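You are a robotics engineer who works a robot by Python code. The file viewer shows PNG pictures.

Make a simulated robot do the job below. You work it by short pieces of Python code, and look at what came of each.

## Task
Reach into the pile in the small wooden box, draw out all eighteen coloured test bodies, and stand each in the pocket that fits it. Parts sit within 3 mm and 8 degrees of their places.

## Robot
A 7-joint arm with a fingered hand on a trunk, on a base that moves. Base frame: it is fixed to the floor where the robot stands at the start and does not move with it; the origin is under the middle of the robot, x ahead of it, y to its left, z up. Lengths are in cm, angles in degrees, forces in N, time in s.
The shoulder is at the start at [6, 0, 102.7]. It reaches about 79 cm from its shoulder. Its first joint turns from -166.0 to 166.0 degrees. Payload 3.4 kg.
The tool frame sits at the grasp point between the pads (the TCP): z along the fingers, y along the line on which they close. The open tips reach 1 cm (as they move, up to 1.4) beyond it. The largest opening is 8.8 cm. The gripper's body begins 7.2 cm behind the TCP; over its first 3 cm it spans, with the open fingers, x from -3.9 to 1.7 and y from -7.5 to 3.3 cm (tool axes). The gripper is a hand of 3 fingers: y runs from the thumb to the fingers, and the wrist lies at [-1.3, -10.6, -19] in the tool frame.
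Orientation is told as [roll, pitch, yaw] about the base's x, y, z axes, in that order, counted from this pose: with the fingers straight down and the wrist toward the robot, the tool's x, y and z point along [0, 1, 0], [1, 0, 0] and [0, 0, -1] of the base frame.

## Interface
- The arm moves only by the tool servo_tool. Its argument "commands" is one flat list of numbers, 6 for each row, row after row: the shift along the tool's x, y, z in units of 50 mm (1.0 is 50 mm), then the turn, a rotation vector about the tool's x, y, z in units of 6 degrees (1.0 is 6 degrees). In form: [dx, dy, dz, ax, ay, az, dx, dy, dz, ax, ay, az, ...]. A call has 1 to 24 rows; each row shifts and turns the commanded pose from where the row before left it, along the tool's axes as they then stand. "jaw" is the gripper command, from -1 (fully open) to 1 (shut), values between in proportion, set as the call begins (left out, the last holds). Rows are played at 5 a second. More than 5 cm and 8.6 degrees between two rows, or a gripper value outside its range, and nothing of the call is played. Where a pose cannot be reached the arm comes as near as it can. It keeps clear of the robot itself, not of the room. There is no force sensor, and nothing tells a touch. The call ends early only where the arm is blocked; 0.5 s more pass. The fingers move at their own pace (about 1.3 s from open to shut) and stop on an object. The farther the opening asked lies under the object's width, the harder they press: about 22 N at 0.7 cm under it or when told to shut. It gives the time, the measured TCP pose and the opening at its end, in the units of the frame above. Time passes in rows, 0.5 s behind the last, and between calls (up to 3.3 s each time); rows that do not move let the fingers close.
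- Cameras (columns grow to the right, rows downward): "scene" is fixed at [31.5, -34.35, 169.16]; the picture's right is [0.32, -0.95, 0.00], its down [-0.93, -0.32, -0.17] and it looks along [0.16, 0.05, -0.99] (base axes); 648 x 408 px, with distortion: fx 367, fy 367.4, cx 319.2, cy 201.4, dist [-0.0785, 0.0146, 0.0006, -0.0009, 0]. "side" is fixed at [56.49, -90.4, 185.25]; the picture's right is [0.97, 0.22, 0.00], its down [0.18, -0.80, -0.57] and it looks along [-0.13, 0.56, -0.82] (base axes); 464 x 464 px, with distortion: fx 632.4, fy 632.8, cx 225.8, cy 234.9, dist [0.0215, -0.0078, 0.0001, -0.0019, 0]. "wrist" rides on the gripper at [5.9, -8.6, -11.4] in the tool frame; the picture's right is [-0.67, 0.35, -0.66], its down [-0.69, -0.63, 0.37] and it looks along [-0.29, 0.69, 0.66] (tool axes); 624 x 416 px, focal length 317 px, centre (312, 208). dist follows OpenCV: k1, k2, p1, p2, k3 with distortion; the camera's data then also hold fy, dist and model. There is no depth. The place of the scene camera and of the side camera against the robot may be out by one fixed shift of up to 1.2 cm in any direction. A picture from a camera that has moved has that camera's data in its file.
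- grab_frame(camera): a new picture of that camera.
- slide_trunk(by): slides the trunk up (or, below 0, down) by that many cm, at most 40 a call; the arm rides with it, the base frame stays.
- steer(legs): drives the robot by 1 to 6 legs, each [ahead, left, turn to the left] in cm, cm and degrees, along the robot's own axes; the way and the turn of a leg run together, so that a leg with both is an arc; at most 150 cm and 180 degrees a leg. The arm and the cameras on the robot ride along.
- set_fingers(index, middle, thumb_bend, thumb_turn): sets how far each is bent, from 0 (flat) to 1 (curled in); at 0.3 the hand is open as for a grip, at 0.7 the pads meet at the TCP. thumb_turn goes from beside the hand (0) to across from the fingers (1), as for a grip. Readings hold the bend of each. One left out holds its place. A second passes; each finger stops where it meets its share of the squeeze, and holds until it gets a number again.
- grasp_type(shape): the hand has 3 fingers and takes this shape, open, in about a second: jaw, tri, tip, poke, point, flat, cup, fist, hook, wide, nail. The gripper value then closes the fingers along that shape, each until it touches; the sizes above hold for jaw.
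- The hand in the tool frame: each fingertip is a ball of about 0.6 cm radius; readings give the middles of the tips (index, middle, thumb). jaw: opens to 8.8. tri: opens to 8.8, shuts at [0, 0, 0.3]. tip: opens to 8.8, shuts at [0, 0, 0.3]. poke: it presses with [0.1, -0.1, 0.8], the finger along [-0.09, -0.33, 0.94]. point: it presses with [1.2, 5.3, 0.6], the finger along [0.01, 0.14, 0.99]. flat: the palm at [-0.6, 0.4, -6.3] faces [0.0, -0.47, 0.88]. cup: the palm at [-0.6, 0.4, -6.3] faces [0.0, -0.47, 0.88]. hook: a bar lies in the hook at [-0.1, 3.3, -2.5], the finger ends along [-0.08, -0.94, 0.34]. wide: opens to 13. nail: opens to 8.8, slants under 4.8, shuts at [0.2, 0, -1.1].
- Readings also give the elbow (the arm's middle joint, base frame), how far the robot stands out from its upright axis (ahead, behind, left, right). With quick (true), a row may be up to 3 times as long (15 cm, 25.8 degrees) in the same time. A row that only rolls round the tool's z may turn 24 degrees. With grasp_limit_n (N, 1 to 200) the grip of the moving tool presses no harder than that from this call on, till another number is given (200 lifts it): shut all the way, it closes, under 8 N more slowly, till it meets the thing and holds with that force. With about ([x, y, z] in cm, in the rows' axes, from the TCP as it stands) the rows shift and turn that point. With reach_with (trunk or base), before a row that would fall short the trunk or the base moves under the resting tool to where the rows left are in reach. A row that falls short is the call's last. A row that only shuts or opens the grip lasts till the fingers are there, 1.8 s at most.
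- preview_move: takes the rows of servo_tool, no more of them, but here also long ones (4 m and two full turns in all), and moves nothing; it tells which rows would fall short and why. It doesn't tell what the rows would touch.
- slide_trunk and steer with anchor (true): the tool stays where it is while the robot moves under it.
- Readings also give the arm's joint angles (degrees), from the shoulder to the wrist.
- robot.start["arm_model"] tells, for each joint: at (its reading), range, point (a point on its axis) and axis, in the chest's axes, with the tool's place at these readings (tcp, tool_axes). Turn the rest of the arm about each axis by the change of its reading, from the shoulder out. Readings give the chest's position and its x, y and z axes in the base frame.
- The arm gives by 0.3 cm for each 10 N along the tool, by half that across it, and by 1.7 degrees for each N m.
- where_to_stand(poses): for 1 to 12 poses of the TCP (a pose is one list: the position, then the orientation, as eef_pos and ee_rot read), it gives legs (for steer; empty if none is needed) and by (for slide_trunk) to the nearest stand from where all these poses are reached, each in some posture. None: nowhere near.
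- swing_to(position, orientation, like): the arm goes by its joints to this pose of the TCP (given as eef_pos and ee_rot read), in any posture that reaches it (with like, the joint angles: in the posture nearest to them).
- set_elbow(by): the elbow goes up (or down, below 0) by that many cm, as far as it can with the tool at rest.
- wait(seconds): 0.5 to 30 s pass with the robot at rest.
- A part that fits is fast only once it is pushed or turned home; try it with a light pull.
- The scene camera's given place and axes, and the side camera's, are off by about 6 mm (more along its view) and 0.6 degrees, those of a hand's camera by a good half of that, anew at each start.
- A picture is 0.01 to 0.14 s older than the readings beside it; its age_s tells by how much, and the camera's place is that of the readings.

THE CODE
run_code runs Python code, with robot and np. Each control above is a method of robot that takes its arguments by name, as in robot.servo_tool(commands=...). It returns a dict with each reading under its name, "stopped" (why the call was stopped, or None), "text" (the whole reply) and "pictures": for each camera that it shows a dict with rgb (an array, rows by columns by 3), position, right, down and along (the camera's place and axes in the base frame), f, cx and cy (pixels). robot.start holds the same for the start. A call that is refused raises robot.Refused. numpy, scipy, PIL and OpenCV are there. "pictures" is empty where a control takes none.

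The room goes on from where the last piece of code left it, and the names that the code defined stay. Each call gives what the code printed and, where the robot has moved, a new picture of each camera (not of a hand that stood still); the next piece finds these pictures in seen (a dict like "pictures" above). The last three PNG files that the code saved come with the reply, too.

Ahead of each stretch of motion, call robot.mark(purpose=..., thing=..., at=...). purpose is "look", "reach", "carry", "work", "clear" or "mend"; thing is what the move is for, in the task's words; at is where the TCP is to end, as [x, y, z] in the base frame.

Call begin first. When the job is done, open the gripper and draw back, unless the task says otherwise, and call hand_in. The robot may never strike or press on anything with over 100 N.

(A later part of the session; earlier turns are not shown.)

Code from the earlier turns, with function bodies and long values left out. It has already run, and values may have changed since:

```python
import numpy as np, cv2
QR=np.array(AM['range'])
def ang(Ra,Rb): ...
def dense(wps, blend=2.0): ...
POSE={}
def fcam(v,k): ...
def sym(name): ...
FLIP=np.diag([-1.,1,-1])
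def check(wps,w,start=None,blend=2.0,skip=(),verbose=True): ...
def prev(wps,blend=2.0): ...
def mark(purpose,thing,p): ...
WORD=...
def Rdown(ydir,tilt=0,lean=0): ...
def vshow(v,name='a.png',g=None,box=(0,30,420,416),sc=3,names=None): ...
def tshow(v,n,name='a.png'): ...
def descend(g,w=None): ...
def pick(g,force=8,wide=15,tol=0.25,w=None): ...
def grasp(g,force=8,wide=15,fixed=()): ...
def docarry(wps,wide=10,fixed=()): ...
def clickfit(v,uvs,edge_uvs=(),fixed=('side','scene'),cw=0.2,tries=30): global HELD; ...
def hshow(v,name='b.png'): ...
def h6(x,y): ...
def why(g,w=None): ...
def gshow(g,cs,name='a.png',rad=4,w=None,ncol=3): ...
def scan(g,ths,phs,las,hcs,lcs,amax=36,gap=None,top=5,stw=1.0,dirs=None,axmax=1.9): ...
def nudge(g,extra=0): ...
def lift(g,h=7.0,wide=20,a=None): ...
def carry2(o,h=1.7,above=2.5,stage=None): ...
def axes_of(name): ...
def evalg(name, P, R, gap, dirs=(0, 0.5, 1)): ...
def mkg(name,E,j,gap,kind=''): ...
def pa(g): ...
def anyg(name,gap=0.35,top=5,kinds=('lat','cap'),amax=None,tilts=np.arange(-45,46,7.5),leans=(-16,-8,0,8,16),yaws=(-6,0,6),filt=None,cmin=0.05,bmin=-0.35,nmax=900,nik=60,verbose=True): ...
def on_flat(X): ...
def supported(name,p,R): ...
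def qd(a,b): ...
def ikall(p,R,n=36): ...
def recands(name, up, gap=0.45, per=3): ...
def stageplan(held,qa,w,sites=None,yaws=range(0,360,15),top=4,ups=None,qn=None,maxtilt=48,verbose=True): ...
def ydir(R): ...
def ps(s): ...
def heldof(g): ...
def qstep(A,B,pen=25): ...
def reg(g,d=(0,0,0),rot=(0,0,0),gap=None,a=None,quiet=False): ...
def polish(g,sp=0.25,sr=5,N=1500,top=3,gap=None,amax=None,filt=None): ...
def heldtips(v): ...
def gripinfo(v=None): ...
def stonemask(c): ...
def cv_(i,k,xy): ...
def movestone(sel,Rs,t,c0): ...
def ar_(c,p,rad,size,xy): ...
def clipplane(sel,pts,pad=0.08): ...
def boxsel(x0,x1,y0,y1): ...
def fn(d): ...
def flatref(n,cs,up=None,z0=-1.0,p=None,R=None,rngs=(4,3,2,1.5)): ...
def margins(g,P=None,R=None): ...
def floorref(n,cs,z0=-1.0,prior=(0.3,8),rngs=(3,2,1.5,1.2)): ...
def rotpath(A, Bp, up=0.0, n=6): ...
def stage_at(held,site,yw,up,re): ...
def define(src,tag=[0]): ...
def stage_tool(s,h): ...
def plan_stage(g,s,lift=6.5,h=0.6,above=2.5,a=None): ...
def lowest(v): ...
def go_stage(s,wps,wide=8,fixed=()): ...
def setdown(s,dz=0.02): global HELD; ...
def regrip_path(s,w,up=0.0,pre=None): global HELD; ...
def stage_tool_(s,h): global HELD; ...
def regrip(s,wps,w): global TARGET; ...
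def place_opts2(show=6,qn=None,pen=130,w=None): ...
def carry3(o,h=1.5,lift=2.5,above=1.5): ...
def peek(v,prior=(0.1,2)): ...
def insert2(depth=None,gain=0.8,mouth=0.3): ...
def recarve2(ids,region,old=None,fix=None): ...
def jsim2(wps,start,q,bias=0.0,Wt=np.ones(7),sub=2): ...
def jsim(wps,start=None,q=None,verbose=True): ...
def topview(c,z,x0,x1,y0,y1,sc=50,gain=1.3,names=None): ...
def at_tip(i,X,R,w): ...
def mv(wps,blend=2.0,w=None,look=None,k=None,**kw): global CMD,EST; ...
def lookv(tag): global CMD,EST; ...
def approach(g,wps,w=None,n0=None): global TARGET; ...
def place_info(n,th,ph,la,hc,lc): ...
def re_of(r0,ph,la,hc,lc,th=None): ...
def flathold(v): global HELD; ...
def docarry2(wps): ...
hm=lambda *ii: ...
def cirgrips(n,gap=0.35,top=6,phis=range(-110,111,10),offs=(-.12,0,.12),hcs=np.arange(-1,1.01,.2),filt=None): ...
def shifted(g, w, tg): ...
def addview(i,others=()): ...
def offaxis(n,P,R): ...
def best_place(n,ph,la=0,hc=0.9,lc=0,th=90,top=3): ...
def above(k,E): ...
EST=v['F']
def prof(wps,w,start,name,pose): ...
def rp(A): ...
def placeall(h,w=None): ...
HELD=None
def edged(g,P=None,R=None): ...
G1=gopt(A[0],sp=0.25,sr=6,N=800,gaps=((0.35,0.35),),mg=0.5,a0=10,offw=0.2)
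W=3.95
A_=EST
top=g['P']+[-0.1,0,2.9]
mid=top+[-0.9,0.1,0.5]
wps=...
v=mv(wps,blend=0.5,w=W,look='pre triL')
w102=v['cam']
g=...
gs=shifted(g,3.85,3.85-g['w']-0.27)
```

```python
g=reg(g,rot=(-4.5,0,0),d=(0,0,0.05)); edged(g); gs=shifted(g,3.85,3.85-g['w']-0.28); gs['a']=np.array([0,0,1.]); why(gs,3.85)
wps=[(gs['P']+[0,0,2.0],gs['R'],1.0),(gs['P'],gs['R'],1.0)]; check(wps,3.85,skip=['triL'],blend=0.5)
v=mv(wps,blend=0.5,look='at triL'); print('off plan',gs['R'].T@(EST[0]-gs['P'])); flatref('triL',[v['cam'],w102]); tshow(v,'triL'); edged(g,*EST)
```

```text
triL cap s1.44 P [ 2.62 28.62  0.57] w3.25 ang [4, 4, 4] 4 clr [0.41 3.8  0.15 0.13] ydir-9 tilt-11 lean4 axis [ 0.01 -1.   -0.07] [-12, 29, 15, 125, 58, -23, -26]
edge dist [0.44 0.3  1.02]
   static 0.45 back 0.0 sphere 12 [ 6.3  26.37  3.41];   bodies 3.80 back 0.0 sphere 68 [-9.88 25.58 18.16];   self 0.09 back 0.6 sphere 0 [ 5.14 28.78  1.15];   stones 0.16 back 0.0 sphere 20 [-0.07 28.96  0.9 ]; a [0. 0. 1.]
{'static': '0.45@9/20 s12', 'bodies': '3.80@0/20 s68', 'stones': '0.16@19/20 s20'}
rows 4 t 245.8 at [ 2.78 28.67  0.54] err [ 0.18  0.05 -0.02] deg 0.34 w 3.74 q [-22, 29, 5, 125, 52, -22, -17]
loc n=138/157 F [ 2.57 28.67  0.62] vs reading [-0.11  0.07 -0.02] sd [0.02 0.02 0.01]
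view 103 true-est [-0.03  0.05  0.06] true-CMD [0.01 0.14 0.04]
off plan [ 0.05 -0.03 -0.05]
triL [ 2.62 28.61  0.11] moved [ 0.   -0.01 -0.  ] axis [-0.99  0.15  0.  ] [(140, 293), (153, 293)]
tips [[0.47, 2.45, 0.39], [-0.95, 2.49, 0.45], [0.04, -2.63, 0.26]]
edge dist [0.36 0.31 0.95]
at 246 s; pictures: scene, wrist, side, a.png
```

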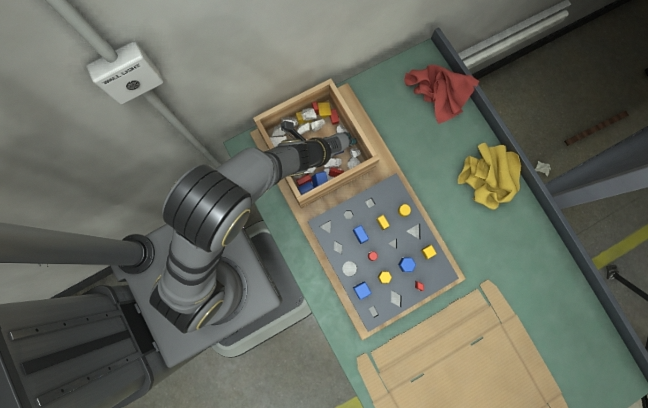

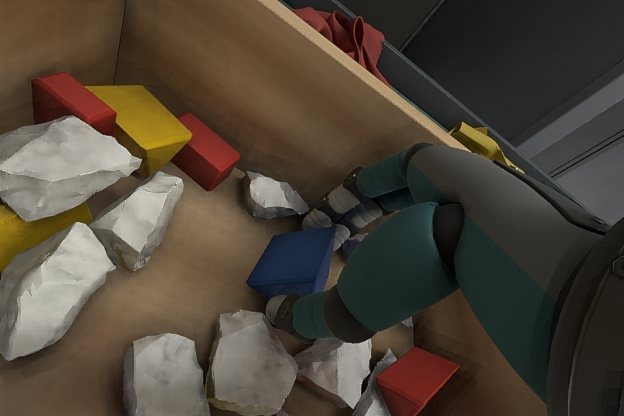

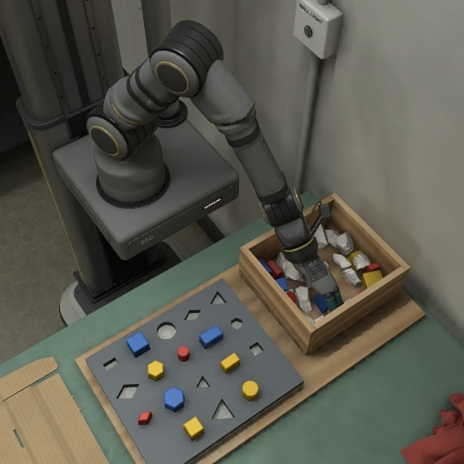

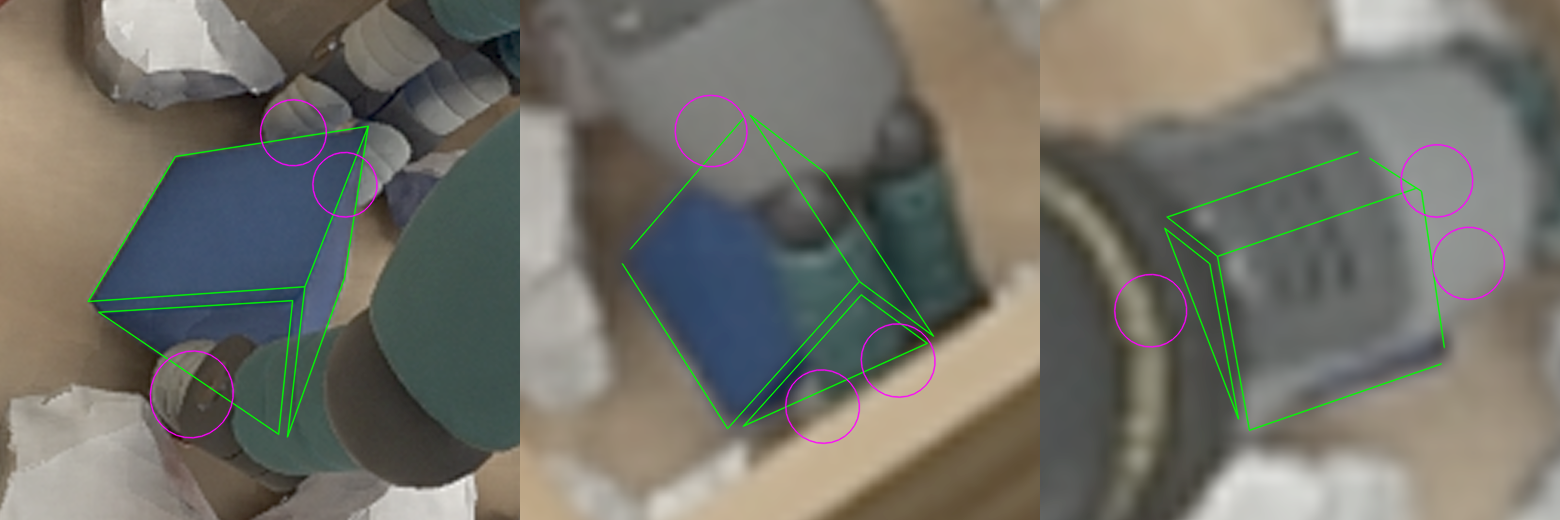

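```python
v=grasp(g,force=7,wide=6,fixed=['side']); lowest(v)
define('''
def tri_stage(name,x,over=0.5,ph=55,lean=30,hc=1.0,yaw=0,la=0,show=True,y0=-15.05):
    # body lying along x at the plate's -y rim, thumb under the overhanging edge
    m=MODC[name]; h=m.h[0]; side=h*2*np.sqrt(3); i=int(np.argmax(m.N[:m.n,1])); th=np.degrees(np.arctan2(m.N[i,1],m.N[i,0]))
    n_=np.array([0,np.cos(np.pi/6),np.sin(np.pi/6)]); z=np.array([-1.,0,0])*np.sign(ph); T=np.c_[np.cross(n_,z),n_,z]@rodr([0,0,1],np.radians(90-th)); p=np.array([x,y0-over+side/2,h]); best=None
    for sg in(1,-1):
        G,P,R=gen(name,ds=[th+sg*(30-lean)],es=(1,),phis=[ph],lams=[la],hcs=[hc],lcs=np.arange(-0.9,0.91,0.02)); P,w,a,C,y=contacts(m,P,R); j=a[:,2].argmin(); Rw=T@R[j]
        if best is None or Rw[2,1]<best[0]: best=(Rw[2,1],G[j],P[j],R[j],w[j],a[j],C[j])
    _,G,P,R,w,a,C=best; r=dict(name=name,G=G,Pb=P,Rb=R,w=w,gap=0.4,T=T,P=T@P+p,R=T@R,a=np.array([0,0,1.]),k=0,F=np.eye(3),dz=max(0,-ZP+0.12-(C[:,2]+HB/2-RT).min()),C=C,pose=(p,T))
    if show:
        Hs=hands([w+0.8]); X=place_hand(r['P'][None],r['R'][None],Hs)[0]; rr=Hs[0,:,3]; st=static_sdf(X)-rr; bd=bodies_sdf(X[None],[n for n in POSE if n not in DONE])[0]-rr; qs,cq=ikall(r['P'],r['R'],72)
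        print(name,'G',G[[0,2,3,4,5]].round(2),'w%.2f'%w,'ang',a.round(),'axial',C[:,2],'ydir %.0f'%ydir(r['R']),r['R'][2],'static tips %.2f links %.2f@%d far %.2f@%d bodies %.2f@%d'%(st[:3].min(),st[3:NF].min(),3+st[3:NF].argmin(),st[NF:].min(),NF+st[NF:].argmin(),bd.min(),bd.argmin()),[(qs[j].round().astype(int).tolist(),round(cq[j])) for j in np.argsort(cq)[:2]])
    return r
''')
for ph,lean in [(55,30),(50,30),(55,24),(48,24),(-45,30)]:
    r_=tri_stage('triL',9.6,ph=ph,lean=lean); placeall(r_)
```

```text
grip t 246.8 w 3.04 [[0.51, 2.16, 0.46], [-0.86, 2.16, 0.42], [0.03, -2.28, 0.37]] [0.56, 0.55, 0.56, 1.0]
loc n=128/151 F [ 2.58 28.68  0.57] vs reading [-0.1   0.07 -0.06] sd [0.02 0.02 0.02]
view 104 true-est [ 0.    0.01 -0.05] true-CMD [ 0.01  0.15 -0.01]
inhand [-0.16  0.03  0.41] shift [-0.02  0.   -0.04] rot [0.89 0.07 1.1 ] [(190, 293), (50, 289)] gaps [ 0.03  0.07 -0.1 ]
tips in body [[0.65, -0.44, -2.41], [-0.73, -0.2, -2.44], [0.11, -0.01, 2.28]] axis in tool [ 0.02 -1.   -0.09] tips [[0.51, 2.16, 0.46], [-0.86, 2.16, 0.42], [0.03, -2.28, 0.37]]
body at [ 2.62 28.59  0.15] lowest -1.00 up [ 0.   -1.    0.02]
triL G [90.   55.    0.    1.   -0.08] w3.29 ang [0. 0. 0.] axial [1.5  0.36 1.1 ] ydir 90 [-0.5   0.5  -0.71] static tips 0.74 links 1.07@20 far 3.33@70 bodies 3.80@68 []
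   k 0 ydir 90 tips 0.29 links 0.80 far 3.80 bodies 0.38@19 []
   k 1 ydir -150 tips 0.29 links 0.80 far -0.61 bodies 0.68@22 [([-9, 66, 1, 67, -56, 87, -154], 28), ([-9, 66, 1, 67, 124, -87, 26], 28)]
   k 2 ydir -30 tips 0.29 links 0.80 far 3.45 bodies -0.35@12 [([31, 45, -3, 113, 118, 52, -90], 2), ([31, 45, -3, 113, -62, -52, 90], 2)]
triL G [90.  50.   0.   1.  -0.1] w3.29 ang [0. 0. 1.] axial [1.47 0.4  1.09] ydir 90 [-0.56  0.5  -0.66] static tips 0.74 links 1.05@20 far 2.35@70 bodies 2.11@10 [([50, 86, -1, 34, 70, 98, -158], 101), ([50, 86, -1, 34, -110, -98, 22], 101)]
   k 0 ydir 90 tips 0.34 links 0.93 far 3.80 bodies 0.40@19 []
   k 1 ydir -150 tips 0.34 links 0.93 far 0.85 bodies 0.97@22 [([-8, 65, 1, 67, 127, -86, 21], 24), ([-11, 65, -4, 67, 132, -84, 19], 26)]
   k 2 ydir -30 tips 0.34 links 0.93 far 3.80 bodies -0.16@12 [([30, 43, -3, 114, 119, 47, -92], 2), ([30, 43, -3, 114, -61, -47, 88], 2)]
triL G [96.   55.    0.    1.    0.16] w3.30 ang [6. 6. 1.] axial [1.5  0.36 1.1 ] ydir 90 [-0.52  0.41 -0.75] static tips 0.77 links 1.06@20 far 3.80@68 bodies 2.06@10 [([48, 83, -2, 35, 65, 96, -157], 74), ([48, 83, -2, 35, -115, -96, 23], 74)]
   k 0 ydir 96 tips 0.29 links 0.80 far 3.80 bodies 0.55@19 []
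   k 1 ydir -144 tips 0.29 links 0.80 far -1.05 bodies 0.58@22 [([-9, 62, 2, 75, -60, 82, -153], 20), ([-9, 62, 2, 75, 120, -82, 27], 20)]
   k 2 ydir -24 tips 0.29 links 0.80 far 3.45 bodies 0.02@18 [([34, 47, -1, 108, 108, 53, -86], 1), ([34, 47, -1, 108, -72, -53, 94], 1)]
triL G [96.   48.    0.    1.    0.14] w3.30 ang [6. 6. 0.] axial [1.45 0.42 1.09] ydir 90 [-0.61  0.41 -0.68] static tips 0.78 links 1.04@20 far 2.98@70 bodies 1.63@10 [([49, 78, -1, 47, -112, -92, 12], 54), ([52, 78, 4, 47, -116, -91, 13], 56)]
   k 0 ydir 96 tips 0.35 links 0.99 far 3.80 bodies 0.55@19 []
   k 1 ydir -144 tips 0.35 links 0.99 far 0.94 bodies 0.98@22 [([-7, 60, 2, 75, 124, -80, 19], 16), ([-11, 61, -4, 75, 128, -78, 18], 17)]
   k 2 ydir -24 tips 0.35 links 0.99 far 3.80 bodies 0.46@18 [([32, 44, -1, 110, 108, 45, -88], 1), ([32, 44, -1, 110, -72, -45, 92], 1)]
triL G [ 90.   -45.     0.     1.    -0.08] w3.29 ang [0. 0. 0.] axial [0.57 1.58 0.9 ] ydir 90 [ 0.61  0.5  -0.61] static tips 0.74 links 1.02@20 far 3.80@68 bodies 3.80@68 []
   k 0 ydir 90 tips 0.50 links 0.92 far 3.80 bodies 0.39@19 [([30, 45, -3, 101, -101, -58, -17], 2), ([36, 45, 4, 101, -105, -55, -16], 3)]
   k 1 ydir -150 tips 0.50 links 0.92 far 3.80 bodies 0.29@4 []
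   k 2 ydir -30 tips 0.50 links 0.92 far 0.04 bodies 1.17@22 [([-9, 50, -3, 89, -70, 58, 72], 2), ([-9, 50, -3, 89, 110, -58, -108], 2)]
at 247 s; pictures: scene, wrist, side, a.png
```

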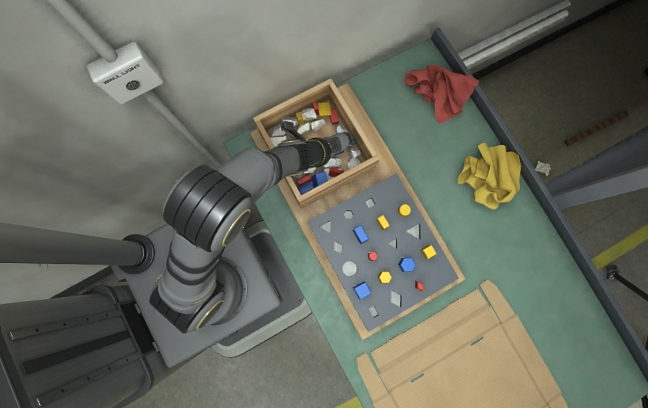

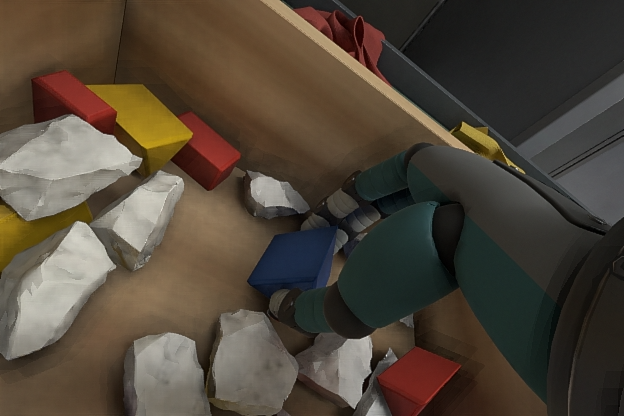

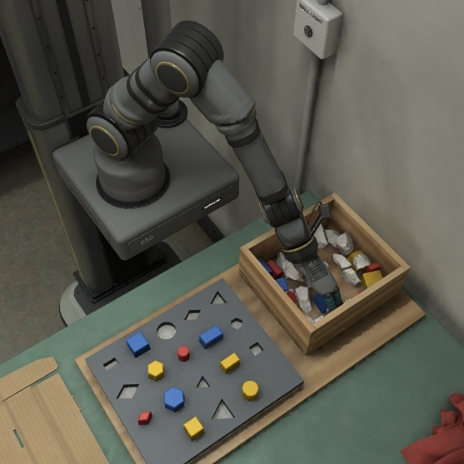

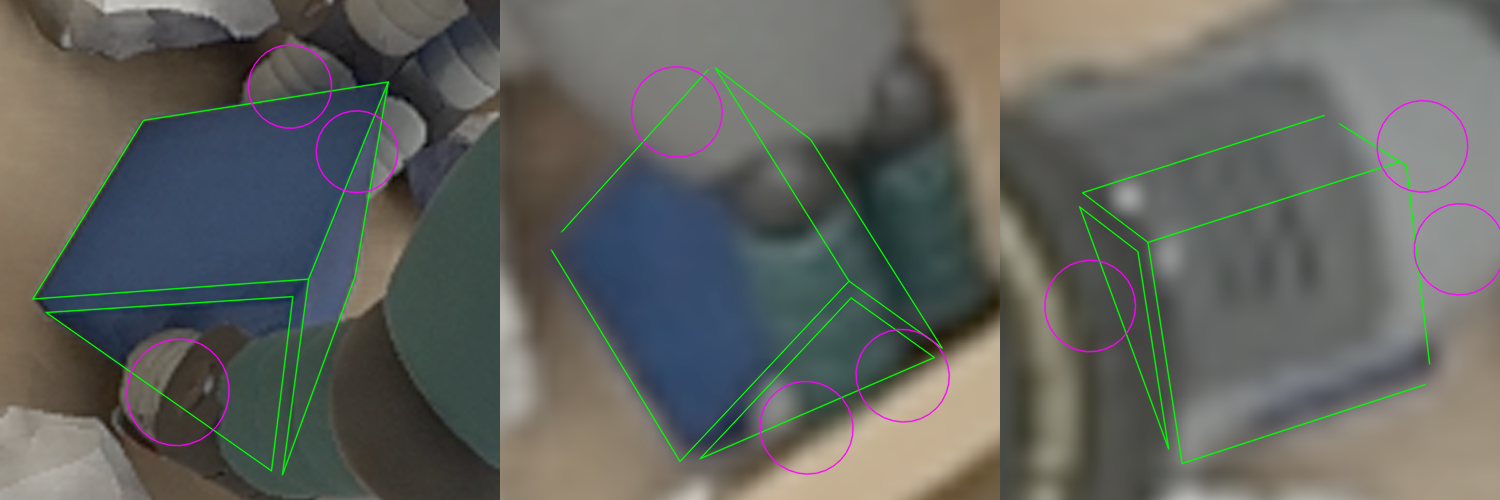

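```python
for x,ph,lean,la in [(-6.2,45,30,0),(-6.2,45,24,0),(-6.2,42,26,0),(-6.2,45,26,5),(-6.2,45,26,-5),(-0.3,45,26,0),(9.6,42,24,0)]:
    r_=tri_stage('triL',x,ph=ph,lean=lean,la=la); print('   support %.2f'%supported('triL',*r_['pose'])); placeall(r_,w=r_['w']+0.8)
```

```text
triL G [90.  45.   0.   1.  -0.1] w3.29 ang [0. 0. 0.] axial [1.43 0.45 1.08] ydir 90 [-0.61  0.5  -0.61] static tips 0.74 links 1.03@20 far 1.31@70 bodies 3.80@68 [([67, 63, 0, 82, -122, -97, -9], 21), ([71, 64, 5, 82, -125, -95, -8], 24)]
   support -0.11
   k 0 ydir 90 tips 0.38 links 1.07 far 3.80 bodies 0.46@19 []
   k 1 ydir -150 tips 0.38 links 1.07 far 2.30 bodies 1.26@22 [([-7, 64, 2, 67, 130, -85, 16], 22), ([-10, 64, -4, 67, 135, -83, 14], 24)]
   k 2 ydir -30 tips 0.38 links 1.07 far 3.80 bodies 0.08@12 [([28, 40, -2, 115, 119, 41, -93], 2), ([28, 40, -2, 115, -61, -41, 87], 2)]
triL G [96.   45.    0.    1.    0.14] w3.30 ang [6. 6. 1.] axial [1.43 0.45 1.09] ydir 90 [-0.65  0.41 -0.65] static tips 0.78 links 1.02@20 far 2.32@70 bodies 3.80@68 [([65, 60, -2, 87, -122, -93, -14], 13), ([69, 60, 4, 87, -126, -90, -12], 15)]
   support -0.11
   k 0 ydir 96 tips 0.38 links 1.07 far 3.80 bodies 0.58@19 []
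   k 1 ydir -144 tips 0.38 links 1.07 far 1.80 bodies 1.16@22 [([-6, 60, 2, 74, 126, -80, 16], 14), ([-10, 60, -3, 74, 130, -78, 14], 15)]
   k 2 ydir -24 tips 0.38 links 1.07 far 3.80 bodies 0.59@12 [([31, 42, -1, 111, 109, 42, -89], 1), ([31, 42, -1, 111, -71, -42, 91], 1)]
triL G [94.   42.    0.    1.    0.06] w3.29 ang [4. 4. 1.] axial [1.41 0.48 1.08] ydir 90 [-0.67  0.44 -0.6 ] static tips 0.76 links 1.01@20 far 1.32@70 bodies 3.80@68 [([65, 61, -2, 86, -120, -95, -16], 17), ([70, 61, 3, 86, -123, -92, -14], 18)]
   support -0.11
   k 0 ydir 94 tips 0.41 links 1.15 far 3.80 bodies 0.55@19 []
   k 1 ydir -146 tips 0.41 links 1.15 far 2.80 bodies 1.36@22 [([-6, 61, 2, 71, 129, -81, 12], 16), ([-9, 61, -3, 71, 134, -79, 11], 17)]
   k 2 ydir -26 tips 0.41 links 1.15 far 3.80 bodies 0.54@12 [([29, 40, -1, 113, 112, 39, -91], 1), ([29, 40, -1, 113, -68, -39, 89], 1)]
triL G [94.  45.   5.   1.   0.2] w3.32 ang [8. 8. 4.] axial [1.32 0.34 1.26] ydir 86 [-0.64  0.38 -0.67] static tips 0.77 links 0.98@20 far 2.94@70 bodies 3.80@68 [([68, 57, 2, 91, -123, -87, -13], 8), ([64, 57, -4, 91, -119, -90, -14], 9)]
   support -0.11
   k 0 ydir 98 tips 0.25 links 0.89 far 3.80 bodies 0.58@13 []
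   k 1 ydir -142 tips 0.25 links 0.89 far 2.40 bodies 1.30@23 [([-6, 57, 3, 79, 125, -75, 18], 8), ([-10, 57, -3, 79, 129, -73, 17], 8)]
   k 2 ydir -22 tips 0.25 links 0.89 far 3.80 bodies 0.58@18 [([33, 42, 1, 108, 100, 41, -80], 0), ([33, 42, 1, 108, -80, -41, 100], 0)]
triL G [94.   45.   -5.    1.   -0.08] w3.29 ang [4. 4. 4.] axial [1.54 0.55 0.91] ydir 94 [-0.64  0.49 -0.59] static tips 0.74 links 1.06@20 far 1.00@70 bodies 3.80@68 [([67, 65, 1, 79, -124, -99, -10], 25), ([71, 65, 7, 79, -128, -97, -8], 29)]
   support -0.11
   k 0 ydir 90 tips 0.52 links 1.24 far 3.80 bodies 0.34@19 []
   k 1 ydir -150 tips 0.52 links 1.24 far 1.84 bodies 1.09@22 [([-7, 66, 1, 64, 129, -88, 13], 27), ([-10, 66, -4, 64, 134, -86, 11], 29)]
   k 2 ydir -30 tips 0.52 links 1.24 far 3.80 bodies 0.22@13 [([28, 41, -3, 116, 124, 44, -100], 2), ([28, 41, -3, 116, -56, -44, 80], 2)]
triL G [94.   45.    0.    1.    0.06] w3.29 ang [4. 4. 0.] axial [1.43 0.45 1.08] ydir 90 [-0.64  0.44 -0.64] static tips 0.77 links 1.02@20 far 1.98@70 bodies 2.48@1 [([61, 65, 1, 76, -118, -93, -5], 25), ([57, 65, -4, 76, -114, -95, -6], 27)]
   support -0.11
   k 0 ydir 94 tips 0.38 links 1.07 far 3.80 bodies 0.54@19 []
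   k 1 ydir -146 tips 0.38 links 1.07 far 1.92 bodies 1.19@22 [([-6, 61, 2, 72, 127, -82, 16], 17), ([-10, 61, -4, 72, 132, -79, 14], 18)]
   k 2 ydir -26 tips 0.38 links 1.07 far 3.80 bodies 0.39@12 [([30, 41, -1, 112, 112, 42, -91], 1), ([30, 41, -1, 112, -68, -42, 89], 1)]
triL G [96.   42.    0.    1.    0.14] w3.30 ang [6. 6. 1.] axial [1.41 0.48 1.08] ydir 90 [-0.68  0.41 -0.61] static tips 0.77 links 1.00@20 far 1.65@70 bodies 1.24@9 [([51, 76, 1, 54, -110, -90, 5], 50), ([49, 76, -4, 54, -105, -92, 4], 51)]
   support -0.11
   k 0 ydir 96 tips 0.41 links 1.15 far 3.80 bodies 0.59@19 []
   k 1 ydir -144 tips 0.41 links 1.15 far 2.67 bodies 1.33@22 [([-6, 59, 2, 73, 128, -80, 12], 14), ([-9, 59, -3, 73, 132, -78, 11], 14)]
   k 2 ydir -24 tips 0.41 links 1.15 far 3.80 bodies 0.72@12 [([30, 41, -1, 111, 109, 39, -90], 1), ([30, 41, -1, 111, -71, -39, 90], 1)]
at 247 s; pictures: none, as the robot has not moved
```

```python
r_=tri_stage('triL',-6.2,ph=45,lean=25,la=2); qs,cq=ikall(r_['P'],r_['R'],72); k=qs[:,5]>0; print([(q.round().astype(int).tolist(),round(c)) for q,c in zip(qs[k],cq[k])])
def tri_s(r_,held):
    n,ph,Rh=held; p,T=r_['pose']; Rb=min([T@F@Sy for F in(np.eye(3),FLIP) for Sy in sym(n)],key=lambda A:ang(A@Rh.T,Rdown(0,0,0))); R=Rb@Rh.T
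    return dict(site=p[:2],pose=(p,Rb),P=p-R@ph,R=R,re=r_)
s=tri_s(r_,HELD); qs,cq=ikall(s['P'],s['R'],36); print(ydir(s['R']),s['R'][2],[(q.round().astype(int).tolist(),round(c)) for q,c in zip(qs,cq) if c<40])
```

```text
triL G [95.   45.    2.    1.    0.16] w3.30 ang [7. 7. 2.] axial [1.39 0.41 1.15] ydir 88 [-0.64  0.4  -0.66] static tips 0.77 links 1.00@20 far 2.53@70 bodies 3.80@68 [([64, 58, -2, 88, -121, -92, -14], 12), ([69, 59, 3, 88, -125, -89, -12], 12)]
[([48, 62, -24, 88, 74, 104, 161], 71), ([52, 61, -19, 88, 70, 101, 162], 77)]
0.3998771760131711 [ 0.19  0.09 -0.98] [([55, 31, -1, 118, 76, 42, -117], 1), ([55, 31, -1, 118, -104, -42, 63], 1), ([72, 33, 18, 118, -113, -34, 67], 12), ([72, 33, 18, 118, 67, 34, -113], 12), ([38, 33, -19, 118, -96, -49, 61], 14), ([38, 33, -19, 118, 84, 49, -119], 14), ([87, 37, 34, 118, -126, -27, 74], 24), ([87, 37, 34, 118, 54, 27, -106], 24), ([24, 37, -35, 118, 90, 57, -120], 25), ([24, 37, -35, 118, -90, -57, 60], 25), ([98, 43, 46, 118, -144, -22, 88], 33), ([98, 43, 46, 118, 36, 22, -92], 33), ([14, 43, -47, 118, -84, -65, 61], 33), ([14, 43, -47, 118, 96, 65, -119], 33)]
at 247 s; pictures: none, as the robot has not moved
```

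```python
print(QR.round().tolist())
s['q']=np.array([55,31,-1,118,-104,-42,63.]); g['a']=np.array([-0.1,0,1.])
wps=plan_stage(g,s,lift=7.5); print('rows',len(dense([EST]+wps)[0])-1); w_,Q=jsim(wps,verbose=False); print(Q.round().astype(int).tolist()); P_,R_=dense([EST]+wps); print(np.degrees(np.arccos(-R_[:,2,2])).round())
```

```text
[[-164.0, 164.0], [-84.0, 118.0], [-147.0, 147.0], [2.0, 147.0], [-164.0, 164.0], [-115.0, 115.0], [-172.0, 172.0]]
transit up,d4,pw (12, 10, 0.7) clear 1.9 len 53 zmax 16.2
{'static': '0.56@0/95 s4', 'bodies': '3.80@0/95 s68', 'stones': '0.25@0/95 s3', 'held': [0.7, 2.9, 3.2, 2.3, 1.7, 2.7, 3.9, 7.1, 9.0, 9.0, 9.0, 9.0, 9.0, 8.4, 6.6, 5.0, 3.4, 1.5, 0.6]}
jsim step 20 travel [64, 50, 45, 25, 207, 42, 145] end [30, 34, -29, 118, -94, -54, 62] margin 13 |q6|min 17 arm clr 2.0 elbow [-24.   1.  43.]
every row is in reach
rows 19
[[-22, 29, 5, 125, 52, -22, -17], [-23, 27, 4, 125, 54, -21, -18], [-25, 23, 2, 126, 62, -19, -26], [-24, 16, 4, 127, 80, -17, -46], [-26, 12, -2, 129, 79, -17, -47], [-25, 9, -6, 131, 68, -18, -40], [-26, 8, -11, 133, 56, -20, -32], [-26, 7, -16, 134, 43, -21, -23], [-24, 7, -20, 134, 28, -23, -13], [-17, 7, -20, 134, 12, -26, -2], [-6, 8, -17, 133, -6, -29, 9], [0, 11, -20, 131, -26, -33, 22], [8, 14, -21, 128, -45, -38, 35], [14, 18, -23, 126, -59, -41, 44], [18, 21, -24, 124, -71, -45, 51], [22, 23, -26, 122, -80, -48, 57], [25, 26, -28, 121, -89, -51, 61], [28, 29, -30, 119, -96, -53, 65], [30, 32, -29, 118, -95, -53, 63], [30, 34, -29, 118, -94, -54, 62]]
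[12. 12. 12. 12. 12. 14. 17. 21. 25. 29. 31. 32. 30. 26. 22. 18. 14. 12. 12. 12.]
at 247 s; pictures: scene, wrist, side
```

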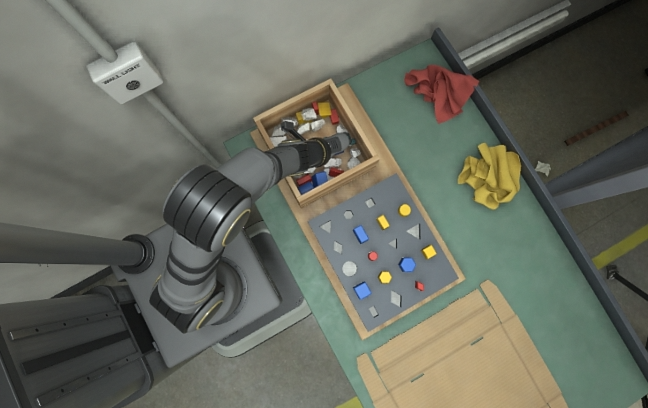

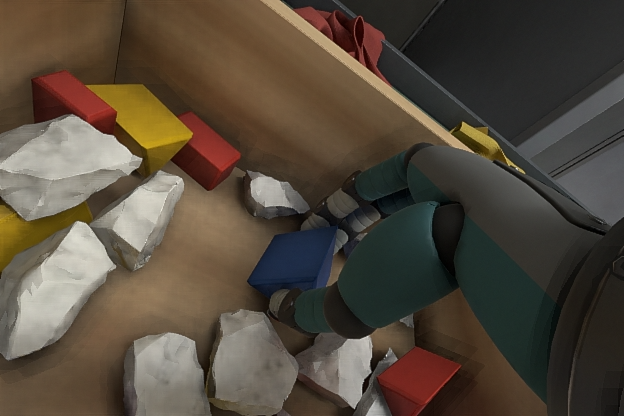

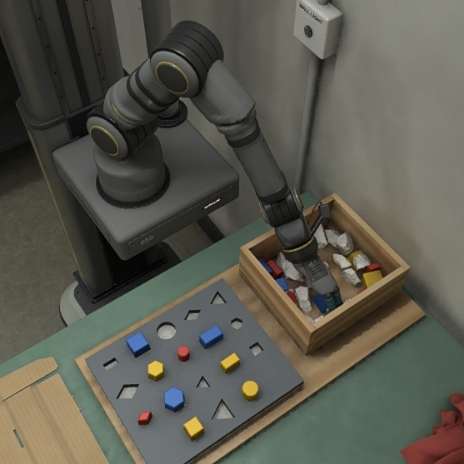

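```python
v=go_stage(s,wps,fixed=['side','scene'])
```

```text
rows 19 t 251.3 at [ -6.   -13.72   2.17] err [ 0.27 -0.18  0.03] deg 0.38 w 2.95 q [35, 33, -24, 117, -95, -51, 62]
loc n=342/344 F [ -6.12 -13.73   2.16] vs reading [-0.05 -0.04 -0.  ] sd [0.01 0.01 0.02]
view 105 true-est [ 0.14 -0.2   0.02] true-CMD [ 0.15 -0.14  0.02]
inhand [-0.15  0.06  0.48] shift [0.02 0.03 0.07] rot [-1.61 -0.27  0.81] [(194, 293), (47, 289), (126, 285)] gaps [-0.05  0.    0.  ]
tips in body [[0.66, -0.45, -2.32], [-0.72, -0.19, -2.38], [0.03, -0.13, 2.38]] axis in tool [ 0.04 -1.   -0.06] tips [[0.47, 2.13, 0.41], [-0.97, 2.09, 0.41], [0.09, -2.35, 0.29]]
body at [ -6.02 -13.78   1.67] lowest 0.51 up [ 0.   -1.   -0.03]
at 251 s; pictures: scene, wrist, side, a.png
```

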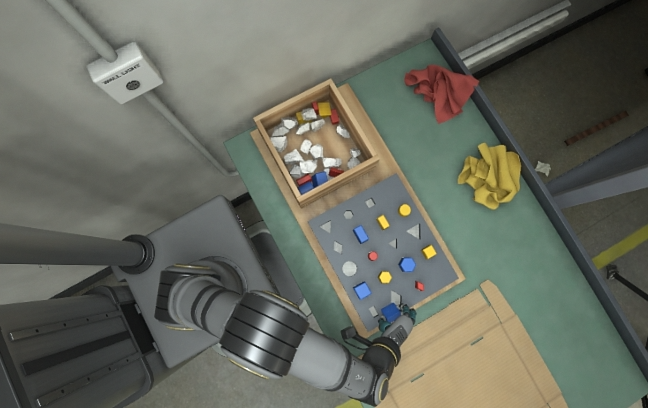

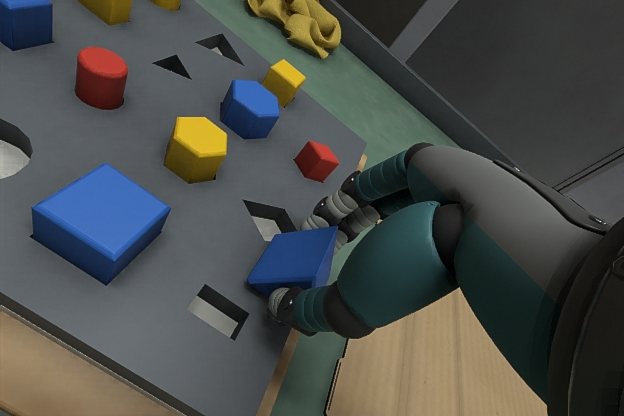

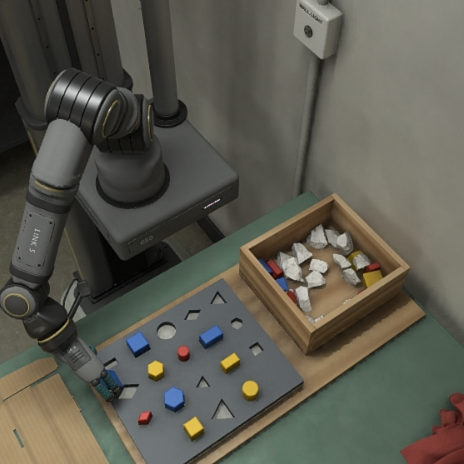

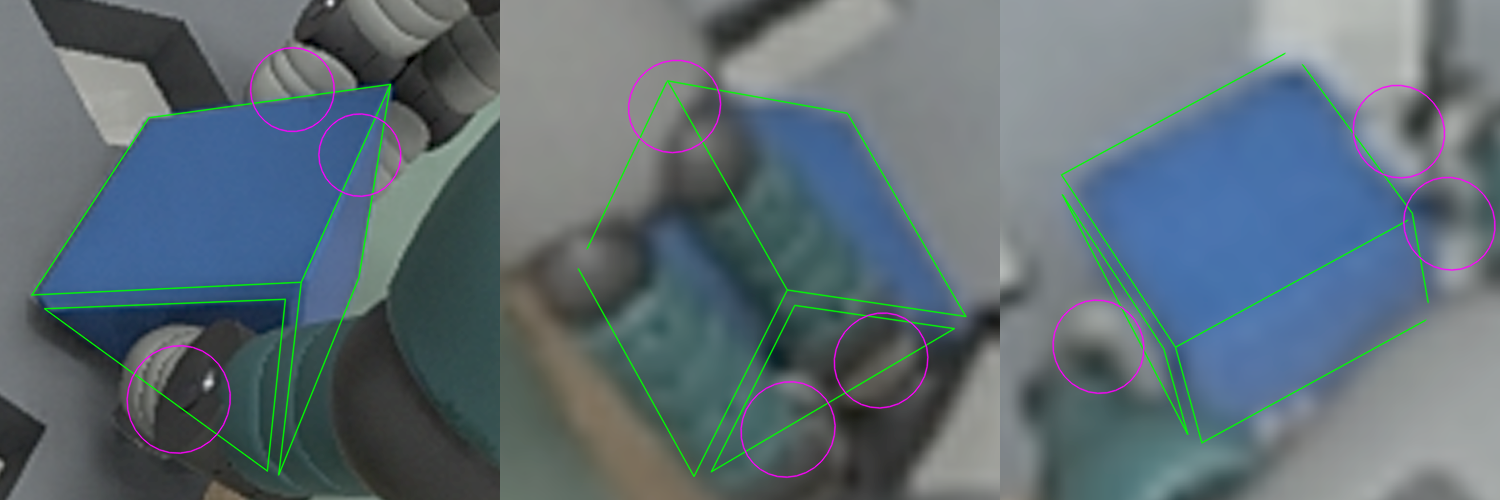

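```python
FIX=[fcam(v,'side'),fcam(v,'scene')]; V105=v
def rp_tri(A,r_,up=2.4,back=2.3):
    Pe,Re=r_['P'],r_['R']; a=np.array([0,0,1.]); a=a-Re[:,1]*(a@Re[:,1]); a/=np.linalg.norm(a); top=Pe+a*back+[0,0,0.3]
    return [(A[0]+[0,0,up*0.6],A[1],0.9)]+[(P_,R_,1.0) for P_,R_,*_ in rotpath((A[0]+[0,0,up],A[1]),(top,Re),0.3)]+[(Pe+a*1.2,Re,1.0),(Pe,Re,0.8)]
W=4.1; rw,c=regrip_path(s,W,pre=lambda A:rp_tri(A,r_)); prof(rw,W,stage_tool(s,0.02),'triL',s['pose']); w_,Q=jsim(rw,stage_tool(s,0.02),verbose=False); print(Q[::3].round().astype(int).tolist())
```

```text
{'static': '0.73@0/85 s2', 'bodies': '0.15@0/85 s0', 'stones': '33.53@27/85 s3'}
jsim step 8 travel [25, 30, 13, 30, 22, 50, 85] end [54, 60, -15, 89, -112, -98, -17] margin 15 |q6|min 51 arm clr 2.0 elbow [-25.  -9.  34.]
self [0.15, 0.15, 0.3, 0.4, 0.56, 0.67, 0.8, 0.93, 1.07, 1.22, 1.3, 1.23, 1.1, 0.93, 0.72, 0.54, 0.41, 0.33]
static [0.6, 1.3, 2.1, 2.4, 2.6, 2.4, 2.3, 2.2, 2.1, 2.1, 2.1, 2.2, 2.3, 2.4, 2.4, 1.6, 1.1, 0.8]
others [3.8, 3.8, 3.8, 3.8, 3.8, 3.8, 3.8, 3.8, 3.8, 3.8, 3.8, 3.8, 3.8, 3.8, 3.8, 3.8, 3.8, 3.8]
[[35, 33, -24, 117, -95, -51, 62], [35, 32, -25, 117, -98, -55, 59], [43, 35, -21, 114, -98, -68, 35], [50, 42, -18, 108, -102, -80, 16], [53, 50, -17, 98, -107, -92, -2], [55, 57, -15, 88, -113, -100, -15], [54, 60, -15, 89, -112, -98, -17]]
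at 251 s; pictures: none, as the robot has not moved
```

```python
setdown(s); v,g=regrip(s,rw,W); margins(g,*EST)
```

```text
{'static': '0.57@14/15 s2', 'bodies': '3.80@0/15 s68', 'stones': '33.62@14/15 s3', 'held': [0.4, 0.1, 0.0]}
rows 2 t 253.0 at [ -6.37 -13.28   1.52] err [-0.08  0.29 -0.11] deg 0.36 w 3.02 q [34, 34, -24, 116, -98, -51, 63]
rows 17 t 258.1 at [ -7.52 -13.96   0.86] err [-0.03  0.11 -0.03] deg 0.15 w 4.02 q [55, 60, -14, 88, -113, -98, -17]
loc n=174/339 F [ -7.44 -14.12   0.73] vs reading [ 0.11 -0.14 -0.13] sd [0.09 0.11 0.02]
view 106 true-est [ 0.05 -0.04 -0.16] true-CMD [ 0.09 -0.09 -0.15]
triL [ -6.29 -13.52   1.12] moved [-0.09  0.1   0.  ] axis [-1.   -0.02  0.  ] [(96, 210), (240, 289), (106, 285)]
G [95.   45.    2.    1.    0.16] w3.30 ang [7. 7. 2.] axial [1.39 0.41 1.15] margin +x-x+z-z [0.3 0.4 0.3 0.4] clr [ 0.69  3.8  34.95] dz0.00 tips z [ 1.27  2.22 -0.24]
off plan [-0.02 -0.17  0.16] 1.0 deg
tips [[0.52, 2.66, 0.34], [-0.92, 2.58, 0.32], [-0.01, -2.74, 0.21]]
w3.31 ang [ 7.  7. 11.] margin +x-x+z-z [0.1 0.4 0.1 0.4] balls in body [[1.91, -0.09, 1.22], [1.39, -0.98, 0.25], [-2.41, 1.45, 1.05]] dy 0.07
at 258 s; pictures: scene, wrist, side, a.png
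```

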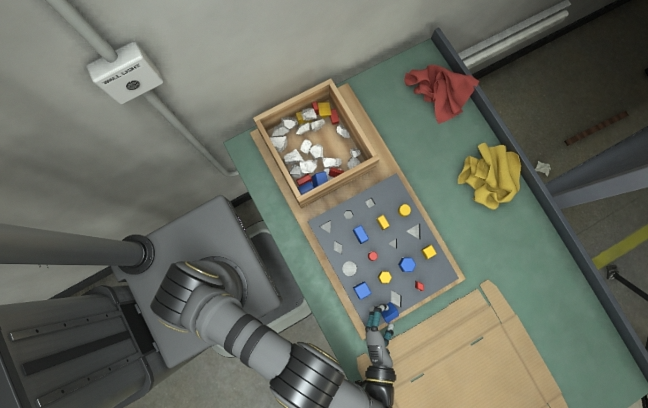

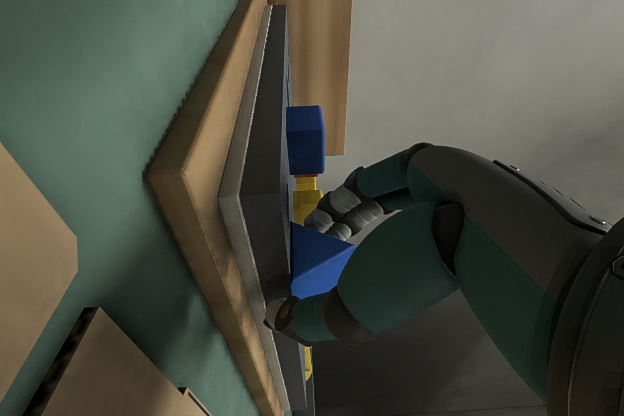

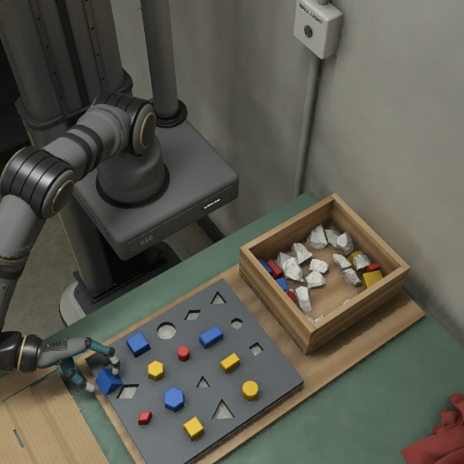

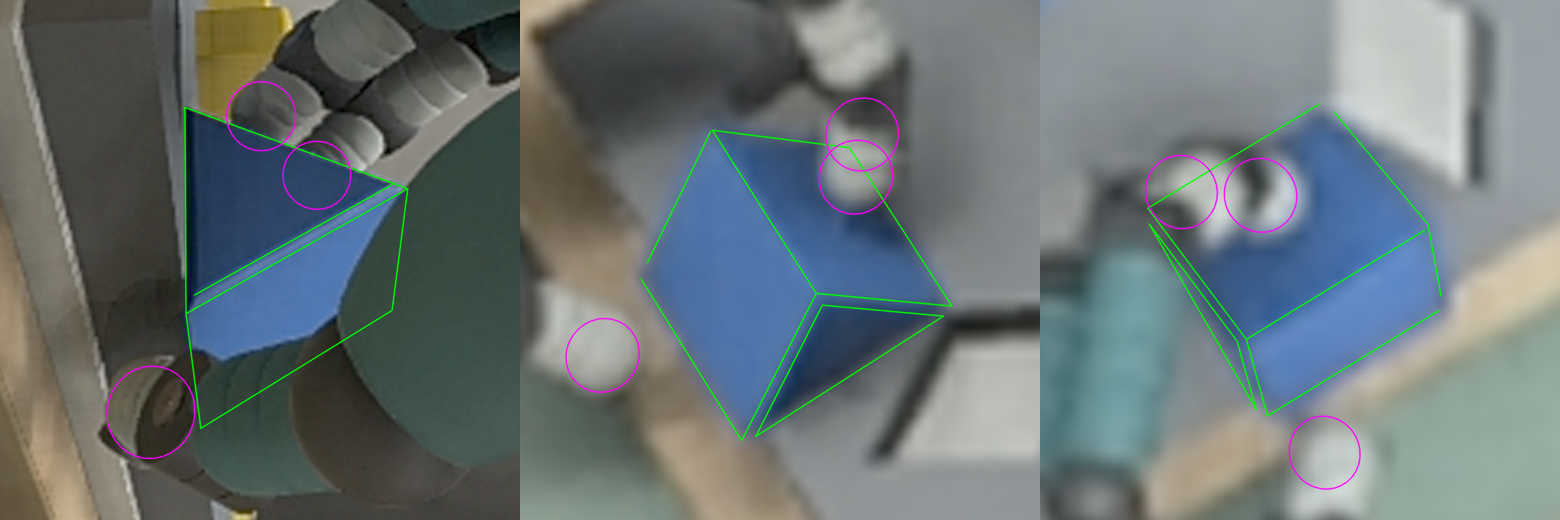

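```python
define('''
def edgeinfo(v,n,prior=(0.2,3),fixed=('side','scene')):
    p,R=POSE[n]; pf,Rf=v['F']; ct=toolcam(v['pics']['wrist']['rgb'],HP,HR); cs=[ct]+[tframe(fcam(v,k),pf,Rf) for k in fixed]
    p1,R1,sc=refine(MOD[n],cs,Rf.T@(p-pf),Rf.T@R,rngs=(3,2,1.5,1.2),prior=prior); m=MODC[n]
    Pb,w,a,C,y=contacts(m,(-p1@R1)[None],R1.T[None]); V=m.pg[np.linalg.norm(m.pg-C[0,2,:2],axis=1).argmin()]; yb=R1.T[:2,1]/np.linalg.norm(R1.T[:2,1]); lat=np.array([-yb[1],yb[0],0]); off=(C[0,2,:2]-V)@lat[:2]
    print('moved',p1-Rf.T@(p-pf),'%.1f'%ang(R1,Rf.T@R),sc,'ang',a[0].round(),'axial',C[0,:,2],'thumb off edge %.2f'%off,'world',Rf@R1@lat*off,'centring %.2f'%((Pb[0]@R1.T+p1)[1])); return -Rf@R1@lat*off+Rf[:,1]*(Pb[0]@R1.T+p1)[1],(p1,R1)
''')
d,_=edgeinfo(v,'triL'); d2,_=edgeinfo(v,'triL',fixed=()); print(d,d2,g['P']-EST[0])
```

```text
moved [-0.01  0.01 -0.01] 0.5 [(120, 210), (240, 289), (103, 285)] ang [ 7.  7. 12.] axial [1.21 0.24 1.07] thumb off edge 0.11 world [-0.    0.05 -0.1 ] centring 0.19
moved [-0.07  0.16  0.14] 1.8 [(124, 210)] ang [7. 7. 6.] axial [1.32 0.34 1.29] thumb off edge 0.05 world [-0.    0.02 -0.04] centring 0.31
[0.   0.13 0.18] [0.01 0.26 0.17] [-0.13  0.12  0.16]
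at 258 s; pictures: none, as the robot has not moved
```

```python
tg=EST[0]+[-0.06,0.14,0.16]
v=mv([(tg,g['R'],0.5)],blend=0.1,look='at triL'); d,_=edgeinfo(v,'triL'); d2,_=edgeinfo(v,'triL',fixed=()); tshow(v,'triL')
```

```text
rows 1 t 258.9 at [ -7.58 -13.85   0.92] err [-0.08  0.12  0.02] deg 0.21 w 4.02 q [55, 60, -14, 88, -113, -98, -17]
loc n=174/339 F [ -7.54 -13.94   0.77] vs reading [ 0.05 -0.12 -0.13] sd [0.08 0.1  0.01]
view 107 true-est [-0.04  0.04 -0.12] true-CMD [ 0.03 -0.03 -0.24]
moved [ 0.01 -0.   -0.01] 0.7 [(118, 210), (237, 289), (111, 285)] ang [ 6.  6. 16.] axial [1.33 0.36 1.13] thumb off edge 0.16 world [-0.    0.06 -0.15] centring 0.00
moved [-0.02  0.09  0.08] 1.4 [(120, 210)] ang [ 6.  6. 12.] axial [1.39 0.42 1.26] thumb off edge 0.12 world [-0.    0.05 -0.11] centring 0.07
tips [[0.52, 2.66, 0.34], [-0.92, 2.58, 0.32], [-0.01, -2.74, 0.21]]
at 259 s; pictures: scene, wrist, side, a.png
```

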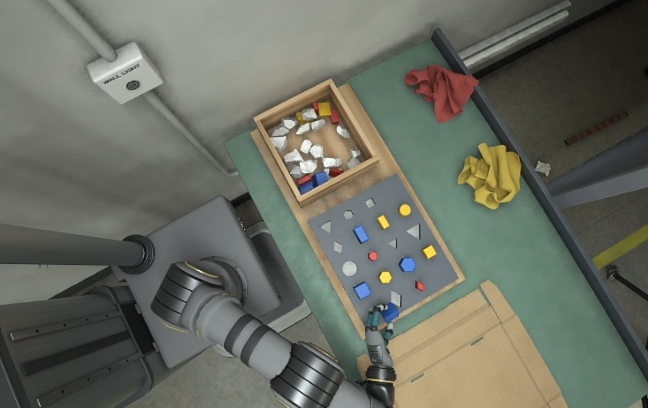

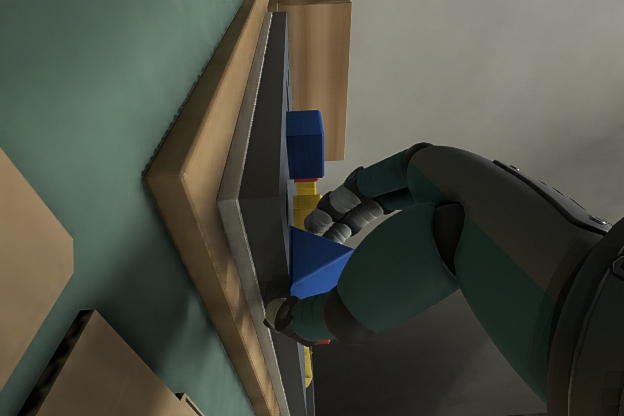

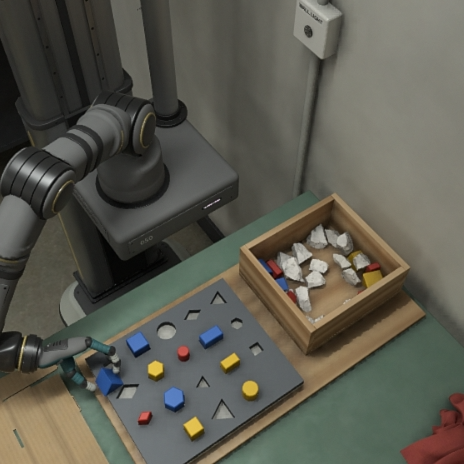

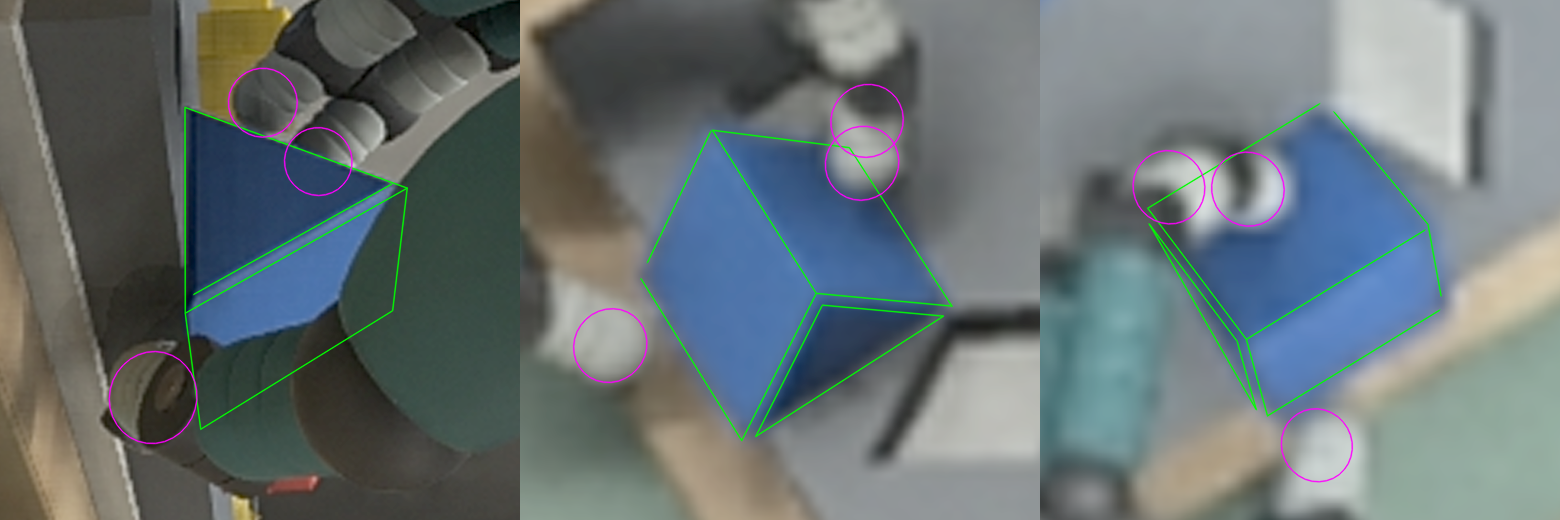

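```python
tg=EST[0]+[0.0,-0.05,0.14]
v=mv([(tg,EST[1],0.5)],blend=0.1,look='at triL'); d,_=edgeinfo(v,'triL'); d2,_=edgeinfo(v,'triL',fixed=())
```

```text
rows 1 t 259.3 at [ -7.77 -13.8    0.91] err [-0.23  0.2  -0.01] deg 0.32 w 4.02 q [55, 60, -14, 88, -113, -98, -17]
loc n=172/335 F [ -7.52 -13.91   0.82] vs reading [ 0.14 -0.1  -0.15] sd [0.08 0.1  0.01]
view 108 true-est [ 0.02  0.08 -0.1 ] true-CMD [ 0.06  0.05 -0.33]
moved [ 0.01 -0.   -0.  ] 0.5 [(123, 210), (232, 289), (103, 285)] ang [ 6.  6. 13.] axial [1.32 0.34 1.1 ] thumb off edge 0.12 world [-0.    0.05 -0.11] centring -0.05
moved [-0.03  0.1   0.1 ] 1.4 [(122, 210)] ang [7. 7. 8.] axial [1.39 0.42 1.26] thumb off edge 0.08 world [-0.    0.03 -0.07] centring 0.03
at 259 s; pictures: scene, wrist, side
```

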